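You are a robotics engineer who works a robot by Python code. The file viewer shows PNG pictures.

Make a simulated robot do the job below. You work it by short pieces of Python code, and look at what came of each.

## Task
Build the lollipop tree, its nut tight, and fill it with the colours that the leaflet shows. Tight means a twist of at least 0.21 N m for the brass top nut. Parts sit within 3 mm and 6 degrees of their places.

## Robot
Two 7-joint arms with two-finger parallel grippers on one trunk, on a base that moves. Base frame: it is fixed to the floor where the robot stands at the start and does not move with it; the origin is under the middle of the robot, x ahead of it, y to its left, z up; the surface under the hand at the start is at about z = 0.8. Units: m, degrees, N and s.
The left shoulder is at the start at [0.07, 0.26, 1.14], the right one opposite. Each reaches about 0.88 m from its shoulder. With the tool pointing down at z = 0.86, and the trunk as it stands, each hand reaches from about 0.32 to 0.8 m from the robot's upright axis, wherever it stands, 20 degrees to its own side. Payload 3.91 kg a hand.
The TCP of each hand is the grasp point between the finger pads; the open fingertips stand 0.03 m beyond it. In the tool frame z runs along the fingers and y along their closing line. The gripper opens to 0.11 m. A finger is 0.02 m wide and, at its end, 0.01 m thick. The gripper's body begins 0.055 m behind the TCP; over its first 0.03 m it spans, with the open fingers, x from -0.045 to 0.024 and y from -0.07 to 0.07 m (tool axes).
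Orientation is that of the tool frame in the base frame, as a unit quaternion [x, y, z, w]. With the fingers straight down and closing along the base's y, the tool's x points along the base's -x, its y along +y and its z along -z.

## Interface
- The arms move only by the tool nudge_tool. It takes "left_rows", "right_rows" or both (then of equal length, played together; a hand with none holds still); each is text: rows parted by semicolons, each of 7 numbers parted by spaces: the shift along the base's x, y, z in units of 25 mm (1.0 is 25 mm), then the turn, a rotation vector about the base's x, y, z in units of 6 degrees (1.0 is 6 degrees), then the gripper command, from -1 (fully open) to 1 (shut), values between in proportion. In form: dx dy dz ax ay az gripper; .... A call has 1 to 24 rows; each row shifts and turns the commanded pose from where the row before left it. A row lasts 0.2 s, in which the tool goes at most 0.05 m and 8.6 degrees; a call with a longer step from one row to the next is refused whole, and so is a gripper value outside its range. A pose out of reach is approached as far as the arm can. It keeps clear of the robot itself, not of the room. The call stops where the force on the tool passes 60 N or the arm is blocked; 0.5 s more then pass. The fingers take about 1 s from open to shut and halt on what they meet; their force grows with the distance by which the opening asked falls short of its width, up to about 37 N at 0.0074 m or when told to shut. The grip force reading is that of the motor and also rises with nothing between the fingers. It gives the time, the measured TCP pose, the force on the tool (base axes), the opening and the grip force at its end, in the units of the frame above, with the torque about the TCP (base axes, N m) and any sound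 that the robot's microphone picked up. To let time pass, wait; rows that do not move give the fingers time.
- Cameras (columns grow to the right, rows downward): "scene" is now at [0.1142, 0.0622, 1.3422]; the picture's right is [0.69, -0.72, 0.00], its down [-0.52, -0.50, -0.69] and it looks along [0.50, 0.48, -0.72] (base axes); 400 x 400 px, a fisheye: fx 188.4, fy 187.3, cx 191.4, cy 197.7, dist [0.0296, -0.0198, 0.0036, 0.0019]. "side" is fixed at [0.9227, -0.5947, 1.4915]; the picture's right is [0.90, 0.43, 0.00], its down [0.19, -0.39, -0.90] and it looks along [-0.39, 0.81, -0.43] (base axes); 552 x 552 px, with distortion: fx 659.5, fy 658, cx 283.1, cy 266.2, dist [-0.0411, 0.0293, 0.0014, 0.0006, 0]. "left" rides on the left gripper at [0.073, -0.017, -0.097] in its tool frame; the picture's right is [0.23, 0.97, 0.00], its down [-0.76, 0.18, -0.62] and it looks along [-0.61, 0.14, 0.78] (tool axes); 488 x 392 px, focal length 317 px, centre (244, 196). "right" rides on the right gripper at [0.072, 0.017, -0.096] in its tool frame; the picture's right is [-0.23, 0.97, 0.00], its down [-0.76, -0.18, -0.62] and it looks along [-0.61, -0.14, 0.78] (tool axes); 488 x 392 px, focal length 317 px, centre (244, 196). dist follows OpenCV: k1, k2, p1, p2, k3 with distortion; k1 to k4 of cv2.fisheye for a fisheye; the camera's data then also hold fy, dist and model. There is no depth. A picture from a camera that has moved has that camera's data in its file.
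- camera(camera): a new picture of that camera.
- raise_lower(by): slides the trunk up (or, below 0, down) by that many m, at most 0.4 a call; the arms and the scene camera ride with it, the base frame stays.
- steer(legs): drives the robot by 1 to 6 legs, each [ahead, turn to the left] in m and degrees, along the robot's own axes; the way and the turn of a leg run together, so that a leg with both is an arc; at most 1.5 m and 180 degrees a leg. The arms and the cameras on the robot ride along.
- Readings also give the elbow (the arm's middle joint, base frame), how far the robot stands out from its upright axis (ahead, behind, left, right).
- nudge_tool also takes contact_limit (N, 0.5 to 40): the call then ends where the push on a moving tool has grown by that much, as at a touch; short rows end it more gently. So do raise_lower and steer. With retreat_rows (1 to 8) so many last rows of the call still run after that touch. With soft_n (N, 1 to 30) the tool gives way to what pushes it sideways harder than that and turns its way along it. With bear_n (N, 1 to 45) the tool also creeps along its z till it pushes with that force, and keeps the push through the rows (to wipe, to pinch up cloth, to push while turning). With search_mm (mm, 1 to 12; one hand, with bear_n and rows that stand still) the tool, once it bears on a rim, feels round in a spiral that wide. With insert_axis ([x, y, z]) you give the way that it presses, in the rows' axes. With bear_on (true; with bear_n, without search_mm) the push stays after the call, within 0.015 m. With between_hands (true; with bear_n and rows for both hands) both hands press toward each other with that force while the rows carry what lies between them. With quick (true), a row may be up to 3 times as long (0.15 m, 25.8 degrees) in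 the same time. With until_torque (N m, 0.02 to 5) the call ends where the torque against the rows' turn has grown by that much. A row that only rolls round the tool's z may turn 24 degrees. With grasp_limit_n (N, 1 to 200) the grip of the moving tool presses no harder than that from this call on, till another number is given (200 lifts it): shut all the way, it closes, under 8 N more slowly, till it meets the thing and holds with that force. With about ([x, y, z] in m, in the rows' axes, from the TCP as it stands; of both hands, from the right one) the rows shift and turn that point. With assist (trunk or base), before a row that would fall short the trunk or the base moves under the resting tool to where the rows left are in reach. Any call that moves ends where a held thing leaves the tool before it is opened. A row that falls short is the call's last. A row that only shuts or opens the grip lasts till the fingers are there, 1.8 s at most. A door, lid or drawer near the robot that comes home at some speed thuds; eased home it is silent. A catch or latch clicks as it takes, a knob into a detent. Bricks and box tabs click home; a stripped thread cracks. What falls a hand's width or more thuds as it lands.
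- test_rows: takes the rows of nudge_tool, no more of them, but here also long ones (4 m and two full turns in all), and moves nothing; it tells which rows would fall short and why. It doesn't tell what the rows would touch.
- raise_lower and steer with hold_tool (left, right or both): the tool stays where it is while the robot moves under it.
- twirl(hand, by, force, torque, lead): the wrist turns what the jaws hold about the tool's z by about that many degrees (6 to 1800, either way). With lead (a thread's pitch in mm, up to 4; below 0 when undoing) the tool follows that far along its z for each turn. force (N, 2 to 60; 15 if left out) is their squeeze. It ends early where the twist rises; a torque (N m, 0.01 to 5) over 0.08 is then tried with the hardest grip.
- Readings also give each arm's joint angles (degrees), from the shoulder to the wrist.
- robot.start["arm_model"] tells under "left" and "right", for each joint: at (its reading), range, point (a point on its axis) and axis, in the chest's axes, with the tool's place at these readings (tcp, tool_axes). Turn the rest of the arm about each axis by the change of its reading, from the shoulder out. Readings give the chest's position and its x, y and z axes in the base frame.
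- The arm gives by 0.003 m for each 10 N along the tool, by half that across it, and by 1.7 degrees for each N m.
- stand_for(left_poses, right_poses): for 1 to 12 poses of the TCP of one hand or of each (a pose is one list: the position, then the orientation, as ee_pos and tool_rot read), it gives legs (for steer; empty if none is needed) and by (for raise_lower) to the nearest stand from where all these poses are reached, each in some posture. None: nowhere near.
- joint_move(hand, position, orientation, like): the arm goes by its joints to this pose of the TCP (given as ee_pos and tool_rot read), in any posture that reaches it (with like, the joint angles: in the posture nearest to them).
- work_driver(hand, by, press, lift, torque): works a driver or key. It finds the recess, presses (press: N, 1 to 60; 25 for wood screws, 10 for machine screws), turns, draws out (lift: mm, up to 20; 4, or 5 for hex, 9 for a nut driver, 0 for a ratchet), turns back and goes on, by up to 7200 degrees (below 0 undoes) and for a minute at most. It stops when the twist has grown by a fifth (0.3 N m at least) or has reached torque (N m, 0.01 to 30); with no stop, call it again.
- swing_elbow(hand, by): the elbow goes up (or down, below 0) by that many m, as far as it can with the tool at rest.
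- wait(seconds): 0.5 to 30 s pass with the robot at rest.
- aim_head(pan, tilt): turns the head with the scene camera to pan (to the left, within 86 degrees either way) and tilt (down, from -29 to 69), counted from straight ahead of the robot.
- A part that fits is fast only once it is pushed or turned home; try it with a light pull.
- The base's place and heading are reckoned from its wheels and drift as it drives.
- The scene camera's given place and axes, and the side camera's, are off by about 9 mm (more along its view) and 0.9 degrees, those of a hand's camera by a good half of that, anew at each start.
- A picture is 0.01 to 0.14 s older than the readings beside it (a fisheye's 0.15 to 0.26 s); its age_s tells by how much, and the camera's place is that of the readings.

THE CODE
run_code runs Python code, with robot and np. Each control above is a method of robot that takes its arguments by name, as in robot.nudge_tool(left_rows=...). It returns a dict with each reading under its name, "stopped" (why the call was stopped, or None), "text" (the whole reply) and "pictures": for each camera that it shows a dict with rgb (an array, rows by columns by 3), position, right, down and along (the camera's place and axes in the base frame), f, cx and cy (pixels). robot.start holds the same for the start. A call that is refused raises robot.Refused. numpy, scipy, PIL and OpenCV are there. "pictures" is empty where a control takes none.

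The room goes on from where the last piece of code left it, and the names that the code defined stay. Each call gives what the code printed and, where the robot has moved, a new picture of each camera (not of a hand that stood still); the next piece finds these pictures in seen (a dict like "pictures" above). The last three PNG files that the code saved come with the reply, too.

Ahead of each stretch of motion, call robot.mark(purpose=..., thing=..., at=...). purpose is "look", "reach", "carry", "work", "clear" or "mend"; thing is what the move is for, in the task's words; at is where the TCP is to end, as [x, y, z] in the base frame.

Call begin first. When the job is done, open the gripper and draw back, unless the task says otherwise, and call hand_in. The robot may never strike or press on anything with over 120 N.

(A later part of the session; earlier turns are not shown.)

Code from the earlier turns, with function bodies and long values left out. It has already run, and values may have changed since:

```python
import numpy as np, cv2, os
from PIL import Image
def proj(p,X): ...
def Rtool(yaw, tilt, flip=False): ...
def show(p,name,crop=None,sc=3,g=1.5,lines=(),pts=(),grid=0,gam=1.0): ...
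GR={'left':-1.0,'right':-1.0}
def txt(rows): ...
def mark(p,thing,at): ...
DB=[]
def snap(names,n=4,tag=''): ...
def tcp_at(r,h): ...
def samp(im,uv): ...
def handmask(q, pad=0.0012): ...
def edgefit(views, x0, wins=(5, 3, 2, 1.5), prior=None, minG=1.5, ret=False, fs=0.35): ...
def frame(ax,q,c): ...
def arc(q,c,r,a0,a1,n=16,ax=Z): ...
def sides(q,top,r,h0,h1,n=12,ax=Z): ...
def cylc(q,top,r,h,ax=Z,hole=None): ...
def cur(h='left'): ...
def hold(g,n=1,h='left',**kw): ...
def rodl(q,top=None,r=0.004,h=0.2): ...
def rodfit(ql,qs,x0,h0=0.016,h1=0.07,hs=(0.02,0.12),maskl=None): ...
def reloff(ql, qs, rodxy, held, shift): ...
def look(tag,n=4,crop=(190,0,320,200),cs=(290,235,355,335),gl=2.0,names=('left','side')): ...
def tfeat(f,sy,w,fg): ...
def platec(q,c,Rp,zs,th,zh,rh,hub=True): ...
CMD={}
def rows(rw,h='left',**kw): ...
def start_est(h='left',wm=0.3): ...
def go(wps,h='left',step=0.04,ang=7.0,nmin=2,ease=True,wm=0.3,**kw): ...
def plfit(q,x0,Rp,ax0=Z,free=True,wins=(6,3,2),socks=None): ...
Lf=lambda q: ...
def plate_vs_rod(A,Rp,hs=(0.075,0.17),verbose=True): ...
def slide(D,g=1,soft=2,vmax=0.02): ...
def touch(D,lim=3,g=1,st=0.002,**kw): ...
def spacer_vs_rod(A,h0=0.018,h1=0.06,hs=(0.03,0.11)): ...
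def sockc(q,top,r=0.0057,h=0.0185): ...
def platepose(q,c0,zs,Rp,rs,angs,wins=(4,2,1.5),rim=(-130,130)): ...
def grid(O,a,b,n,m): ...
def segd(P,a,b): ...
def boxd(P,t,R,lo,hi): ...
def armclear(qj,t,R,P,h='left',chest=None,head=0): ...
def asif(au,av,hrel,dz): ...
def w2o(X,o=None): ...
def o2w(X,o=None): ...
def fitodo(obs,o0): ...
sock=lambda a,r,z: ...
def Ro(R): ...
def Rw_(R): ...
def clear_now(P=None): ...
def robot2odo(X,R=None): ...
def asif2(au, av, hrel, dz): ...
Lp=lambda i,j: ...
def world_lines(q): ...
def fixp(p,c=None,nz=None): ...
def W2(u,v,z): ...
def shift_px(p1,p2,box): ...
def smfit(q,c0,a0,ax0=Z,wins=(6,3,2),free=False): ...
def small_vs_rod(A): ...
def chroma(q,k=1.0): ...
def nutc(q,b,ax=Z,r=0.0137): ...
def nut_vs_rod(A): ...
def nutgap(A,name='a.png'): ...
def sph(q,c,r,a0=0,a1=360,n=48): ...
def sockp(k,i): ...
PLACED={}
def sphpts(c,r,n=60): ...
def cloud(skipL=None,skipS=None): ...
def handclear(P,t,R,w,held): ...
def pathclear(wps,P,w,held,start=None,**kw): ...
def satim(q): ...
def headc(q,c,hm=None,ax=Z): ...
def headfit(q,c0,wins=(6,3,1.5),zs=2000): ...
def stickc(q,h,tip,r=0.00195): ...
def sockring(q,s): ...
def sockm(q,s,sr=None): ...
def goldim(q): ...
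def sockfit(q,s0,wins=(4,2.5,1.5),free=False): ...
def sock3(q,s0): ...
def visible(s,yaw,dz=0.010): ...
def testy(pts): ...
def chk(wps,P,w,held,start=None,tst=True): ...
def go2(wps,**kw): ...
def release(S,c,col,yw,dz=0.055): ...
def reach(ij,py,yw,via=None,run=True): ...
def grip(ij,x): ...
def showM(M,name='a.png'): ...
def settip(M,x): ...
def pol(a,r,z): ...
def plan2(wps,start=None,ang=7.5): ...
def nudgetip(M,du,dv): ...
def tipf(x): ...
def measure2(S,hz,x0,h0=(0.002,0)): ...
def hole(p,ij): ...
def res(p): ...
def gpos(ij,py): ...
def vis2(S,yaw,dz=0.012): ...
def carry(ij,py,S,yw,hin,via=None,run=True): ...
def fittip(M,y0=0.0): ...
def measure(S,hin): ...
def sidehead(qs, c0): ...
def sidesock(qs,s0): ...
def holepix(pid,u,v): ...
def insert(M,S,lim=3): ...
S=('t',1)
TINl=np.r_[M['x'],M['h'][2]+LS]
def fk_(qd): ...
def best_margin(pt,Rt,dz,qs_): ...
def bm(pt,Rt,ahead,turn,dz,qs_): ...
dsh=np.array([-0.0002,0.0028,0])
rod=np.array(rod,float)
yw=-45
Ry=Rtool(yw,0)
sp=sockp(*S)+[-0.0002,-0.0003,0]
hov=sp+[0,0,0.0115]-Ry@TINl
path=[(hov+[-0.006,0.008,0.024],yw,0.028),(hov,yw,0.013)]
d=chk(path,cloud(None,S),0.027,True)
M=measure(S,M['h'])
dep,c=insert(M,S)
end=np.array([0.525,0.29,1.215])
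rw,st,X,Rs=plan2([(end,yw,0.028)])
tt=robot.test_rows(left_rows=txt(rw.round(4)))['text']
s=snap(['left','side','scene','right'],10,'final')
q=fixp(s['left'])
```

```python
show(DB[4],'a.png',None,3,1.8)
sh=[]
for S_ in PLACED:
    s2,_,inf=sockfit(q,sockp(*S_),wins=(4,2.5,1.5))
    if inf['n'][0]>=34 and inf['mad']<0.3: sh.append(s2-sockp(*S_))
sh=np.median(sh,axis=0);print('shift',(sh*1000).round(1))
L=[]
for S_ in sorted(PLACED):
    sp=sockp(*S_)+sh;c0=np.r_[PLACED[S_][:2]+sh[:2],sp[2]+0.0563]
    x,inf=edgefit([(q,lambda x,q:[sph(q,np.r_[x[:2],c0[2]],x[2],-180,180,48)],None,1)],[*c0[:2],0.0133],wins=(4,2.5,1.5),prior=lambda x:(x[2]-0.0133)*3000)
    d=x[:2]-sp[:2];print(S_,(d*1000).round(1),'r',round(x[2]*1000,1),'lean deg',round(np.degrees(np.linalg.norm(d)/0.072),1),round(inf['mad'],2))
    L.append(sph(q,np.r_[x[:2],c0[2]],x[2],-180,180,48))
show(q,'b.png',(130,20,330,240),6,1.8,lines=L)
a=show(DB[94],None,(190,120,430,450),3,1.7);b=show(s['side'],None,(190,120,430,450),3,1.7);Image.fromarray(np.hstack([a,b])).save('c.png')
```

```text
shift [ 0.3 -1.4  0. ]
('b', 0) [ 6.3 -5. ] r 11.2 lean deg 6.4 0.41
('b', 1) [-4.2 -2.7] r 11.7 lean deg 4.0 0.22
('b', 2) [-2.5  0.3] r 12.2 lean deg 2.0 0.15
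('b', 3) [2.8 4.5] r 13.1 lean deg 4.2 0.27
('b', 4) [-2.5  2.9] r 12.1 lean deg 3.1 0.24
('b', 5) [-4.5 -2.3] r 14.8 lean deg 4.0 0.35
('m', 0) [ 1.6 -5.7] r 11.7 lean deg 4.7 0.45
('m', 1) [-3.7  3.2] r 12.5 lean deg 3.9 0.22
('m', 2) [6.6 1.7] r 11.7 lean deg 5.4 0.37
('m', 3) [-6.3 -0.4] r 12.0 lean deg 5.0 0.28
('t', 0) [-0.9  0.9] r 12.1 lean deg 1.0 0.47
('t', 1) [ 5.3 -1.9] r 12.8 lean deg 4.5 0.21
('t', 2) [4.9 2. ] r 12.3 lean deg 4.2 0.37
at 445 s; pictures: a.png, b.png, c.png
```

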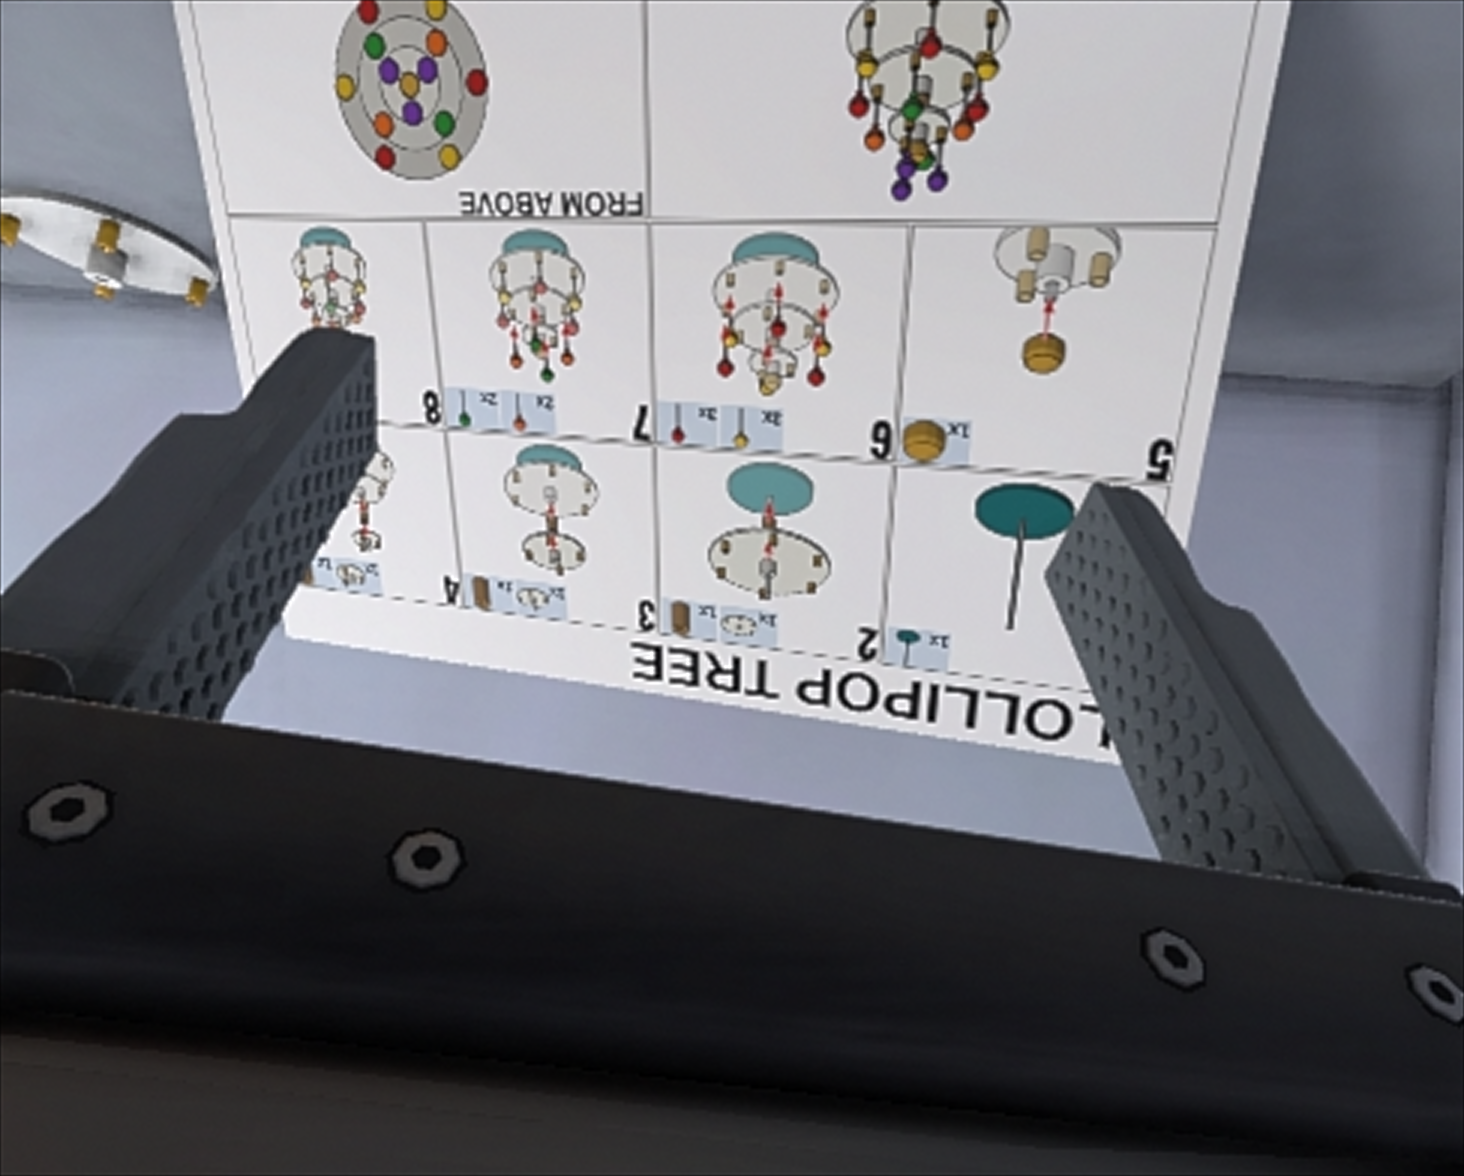

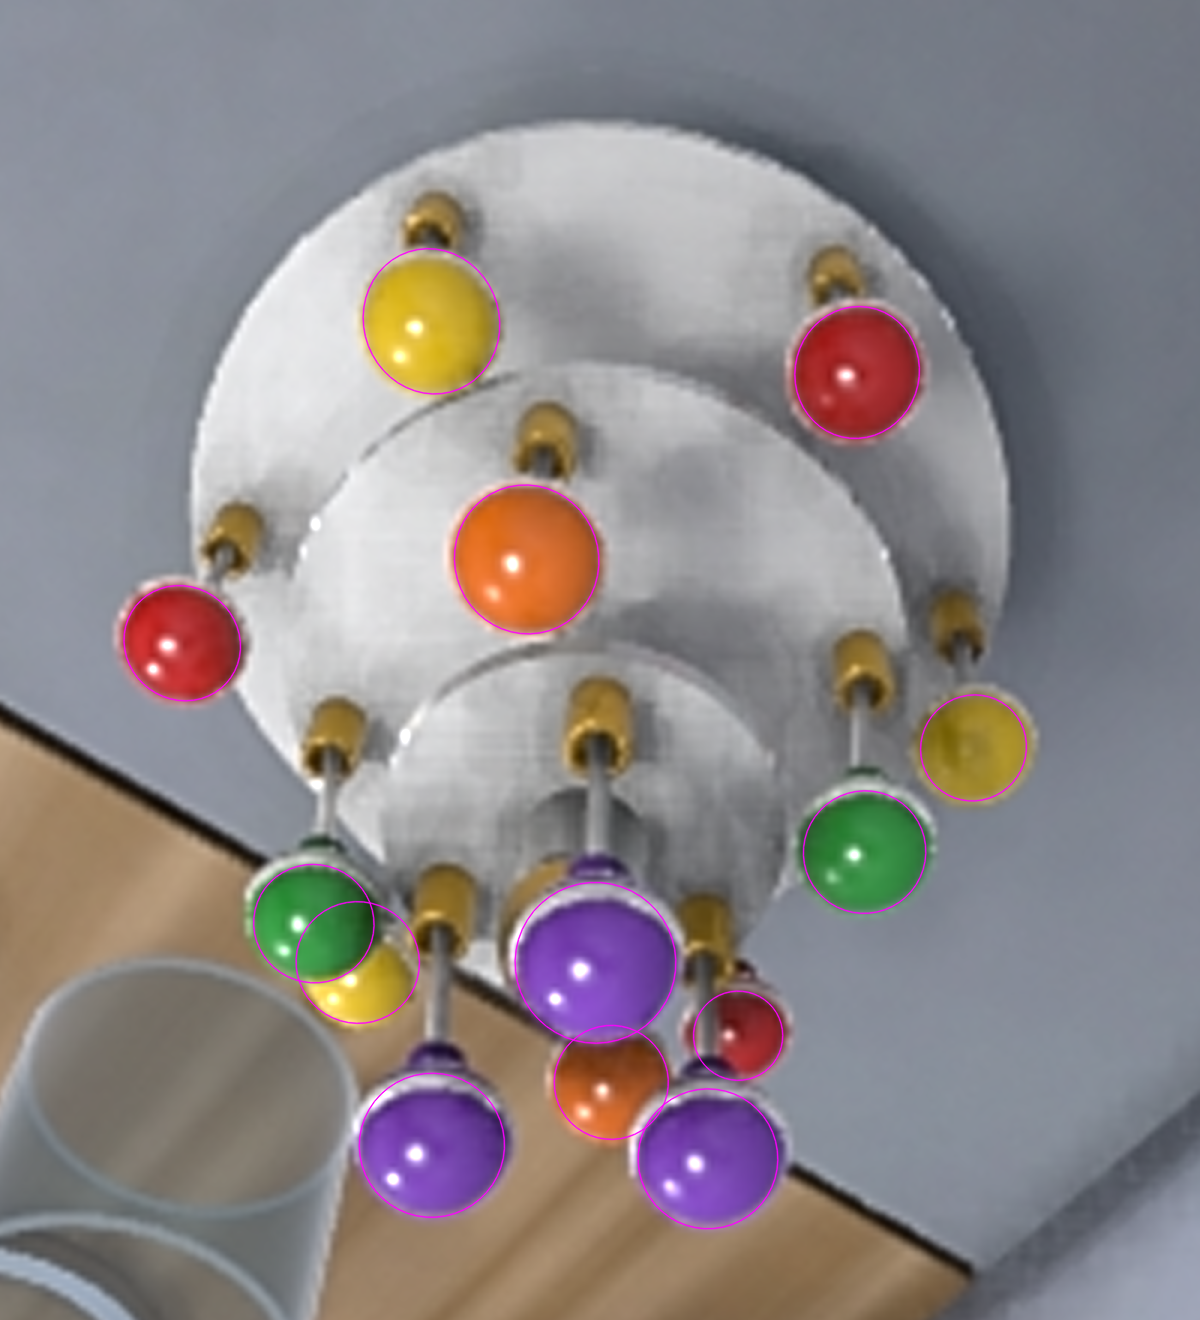

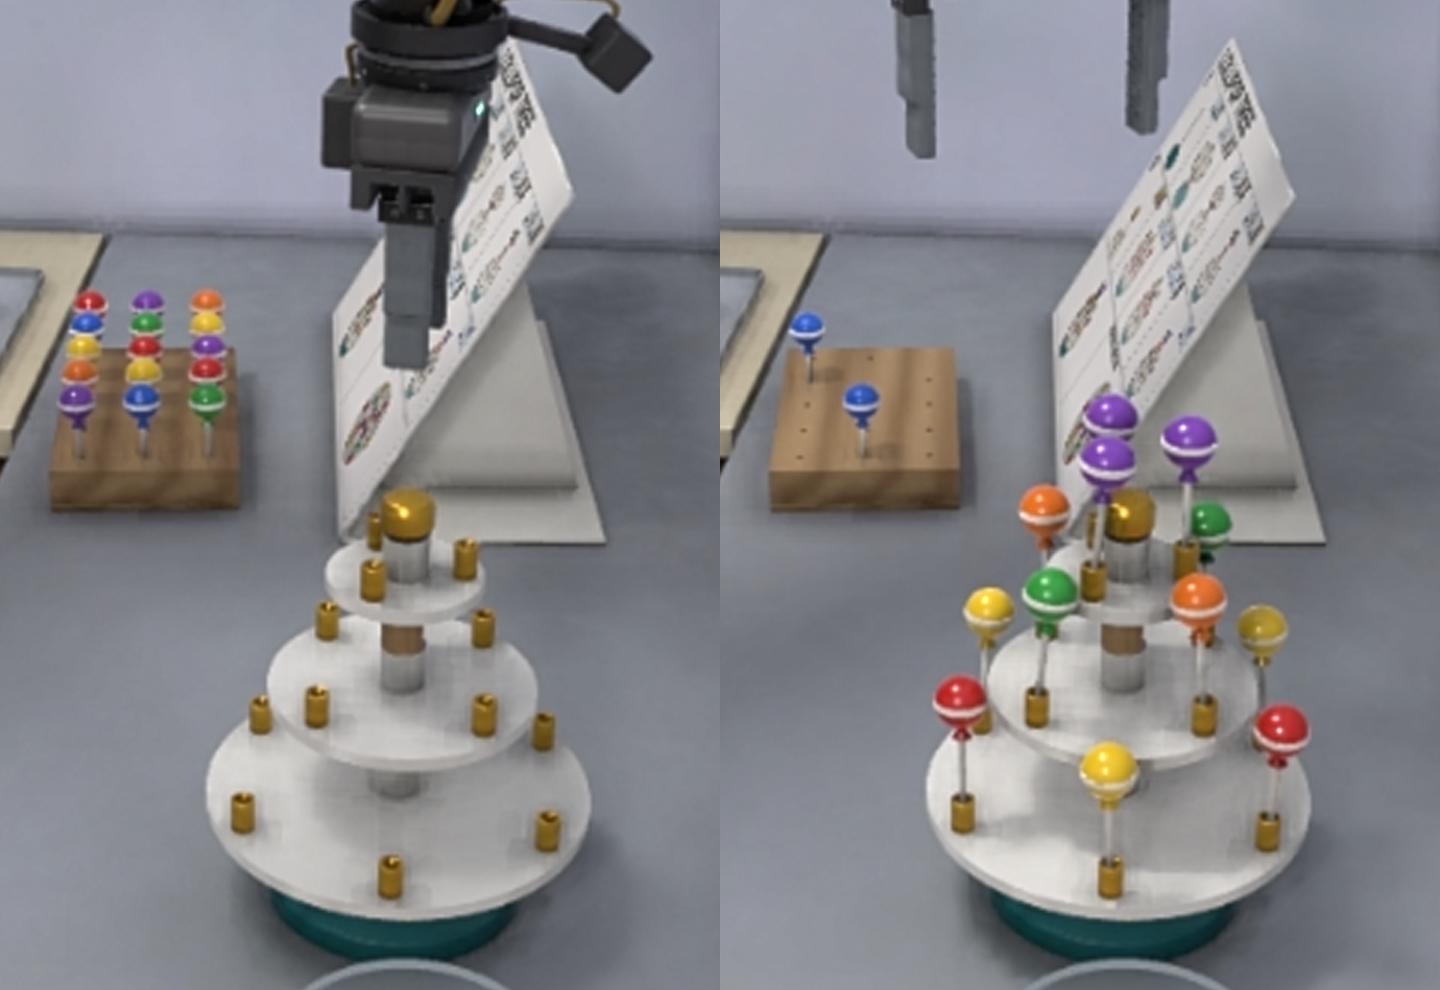

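```python
ims=[]
for S_,ids in((('b',0),(147,164,165,166)),(('m',2),(160,170,172,193))):
    for pid in ids:
        qq=fixp(DB[pid]);sp=sockp(*S_)-(dsh if pid<191 else 0)
        s2,_,i1=sockfit(qq,sp+[0,-0.001,0],wins=(3,2.5,1.5))
        c0=np.r_[(PLACED[S_]-sockp(*S_)+s2)[:2],sp[2]+0.0563]
        x,i2=headfit(qq,c0,wins=(4,3,1.5),zs=20000);d=(x-s2)[:2]
        print(S_,pid,'sock',((s2-sp)[:2]*1000).round(1),i1['n'],round(i1['mad'],2),'head-socket',(d*1000).round(1),'lean',round(np.degrees(np.linalg.norm(d)/0.072),1),i2['n'],round(i2['mad'],2))
        u=proj(qq,(x+s2)/2).reshape(-1);u=np.round(u);ims.append(show(qq,None,(u[0]-45,u[1]-45,u[0]+45,u[1]+45),5,1.8,lines=headc(qq,x)+sockm(qq,s2)))
Image.fromarray(np.vstack([np.hstack(ims[:4]),np.hstack(ims[4:])])).save('a.png')
```

```text
('b', 0) 147 sock [ 0.  -1.8] [30, 13] 0.2 head-socket [ 3.7 -3.6] lean 4.1 [50] 0.34
('b', 0) 164 sock [-0.3 -1.5] [40, 20] 0.13 head-socket [ 4.1 -2.9] lean 4.0 [50] 0.2
('b', 0) 165 sock [ 0.1 -0.8] [40, 20] 0.15 head-socket [ 4.  -2.8] lean 3.9 [49] 0.23
('b', 0) 166 sock [-0.  -1.7] [40, 20] 0.13 head-socket [ 4.2 -3.2] lean 4.2 [47] 0.28
('m', 2) 160 sock [-1.7 -0.1] [30, 18] 0.19 head-socket [5.8 3.7] lean 5.5 [42] 0.28
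('m', 2) 170 sock [ 0.3 -1.1] [40, 19] 0.27 head-socket [5.3 3.4] lean 5.0 [32] 0.33
('m', 2) 172 sock [ 0.2 -0.3] [40, 19] 0.24 head-socket [5.2 3.9] lean 5.2 [22] 0.16
('m', 2) 193 sock [-0.8 -0.9] [40, 16] 0.27 head-socket [5.  3.9] lean 5.1 [41] 0.27
at 445 s; pictures: a.png
```

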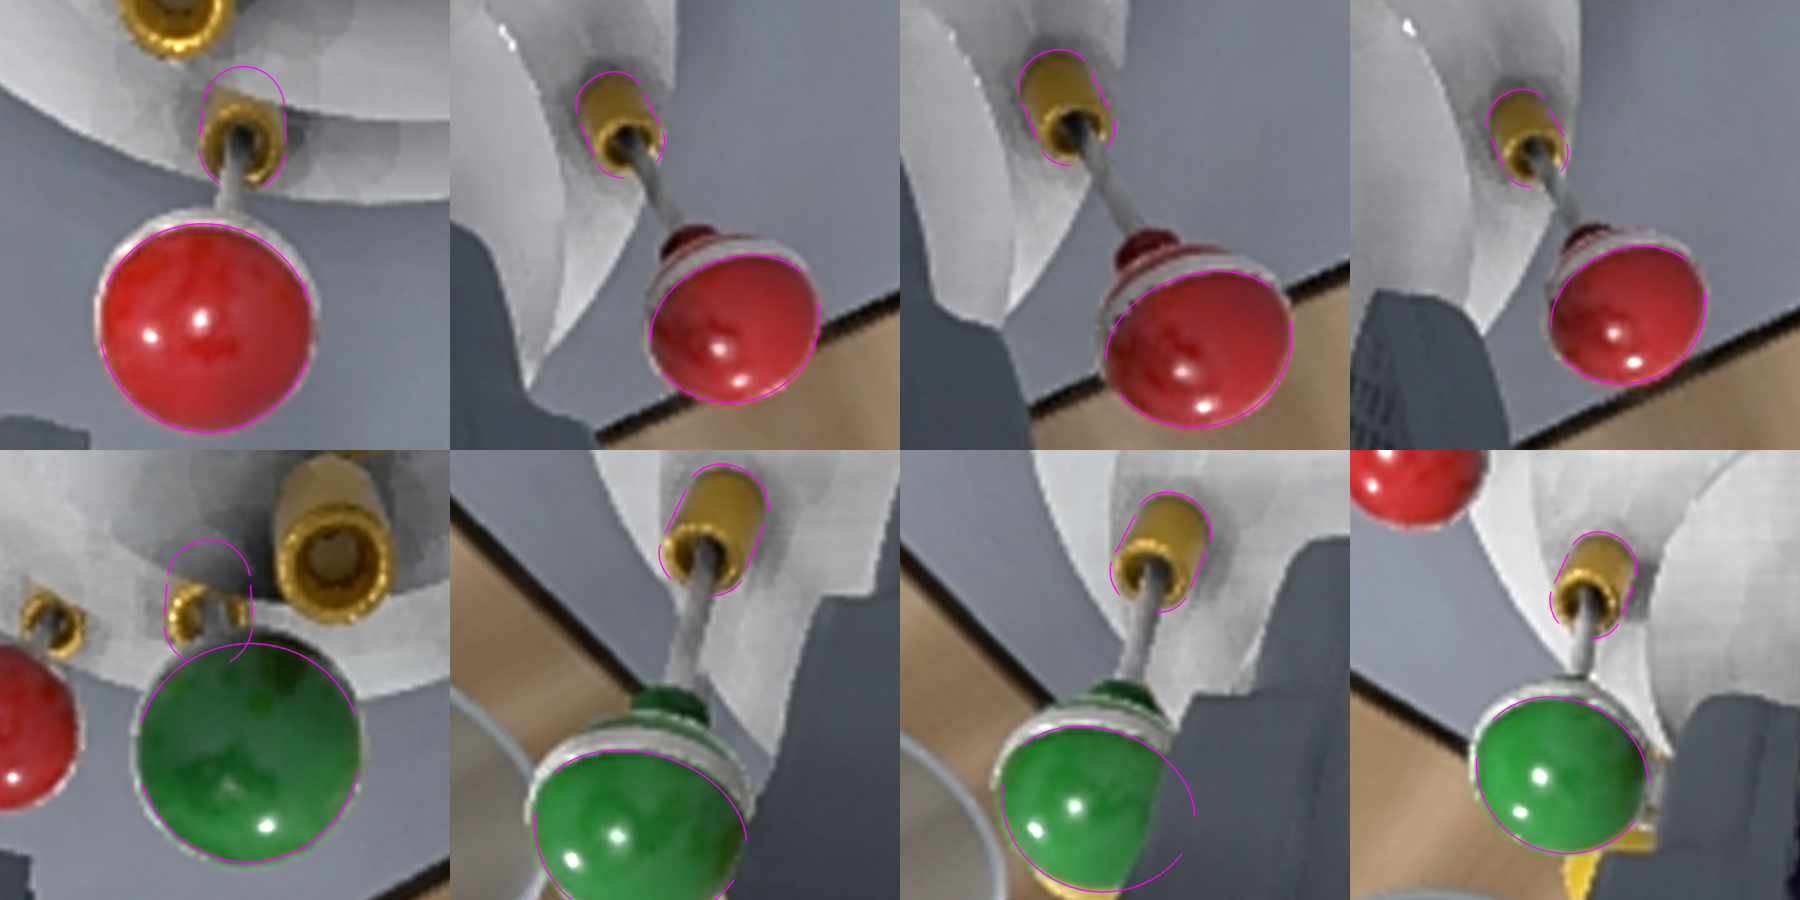

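Request:
hand_in()

```text
Handed in.
```

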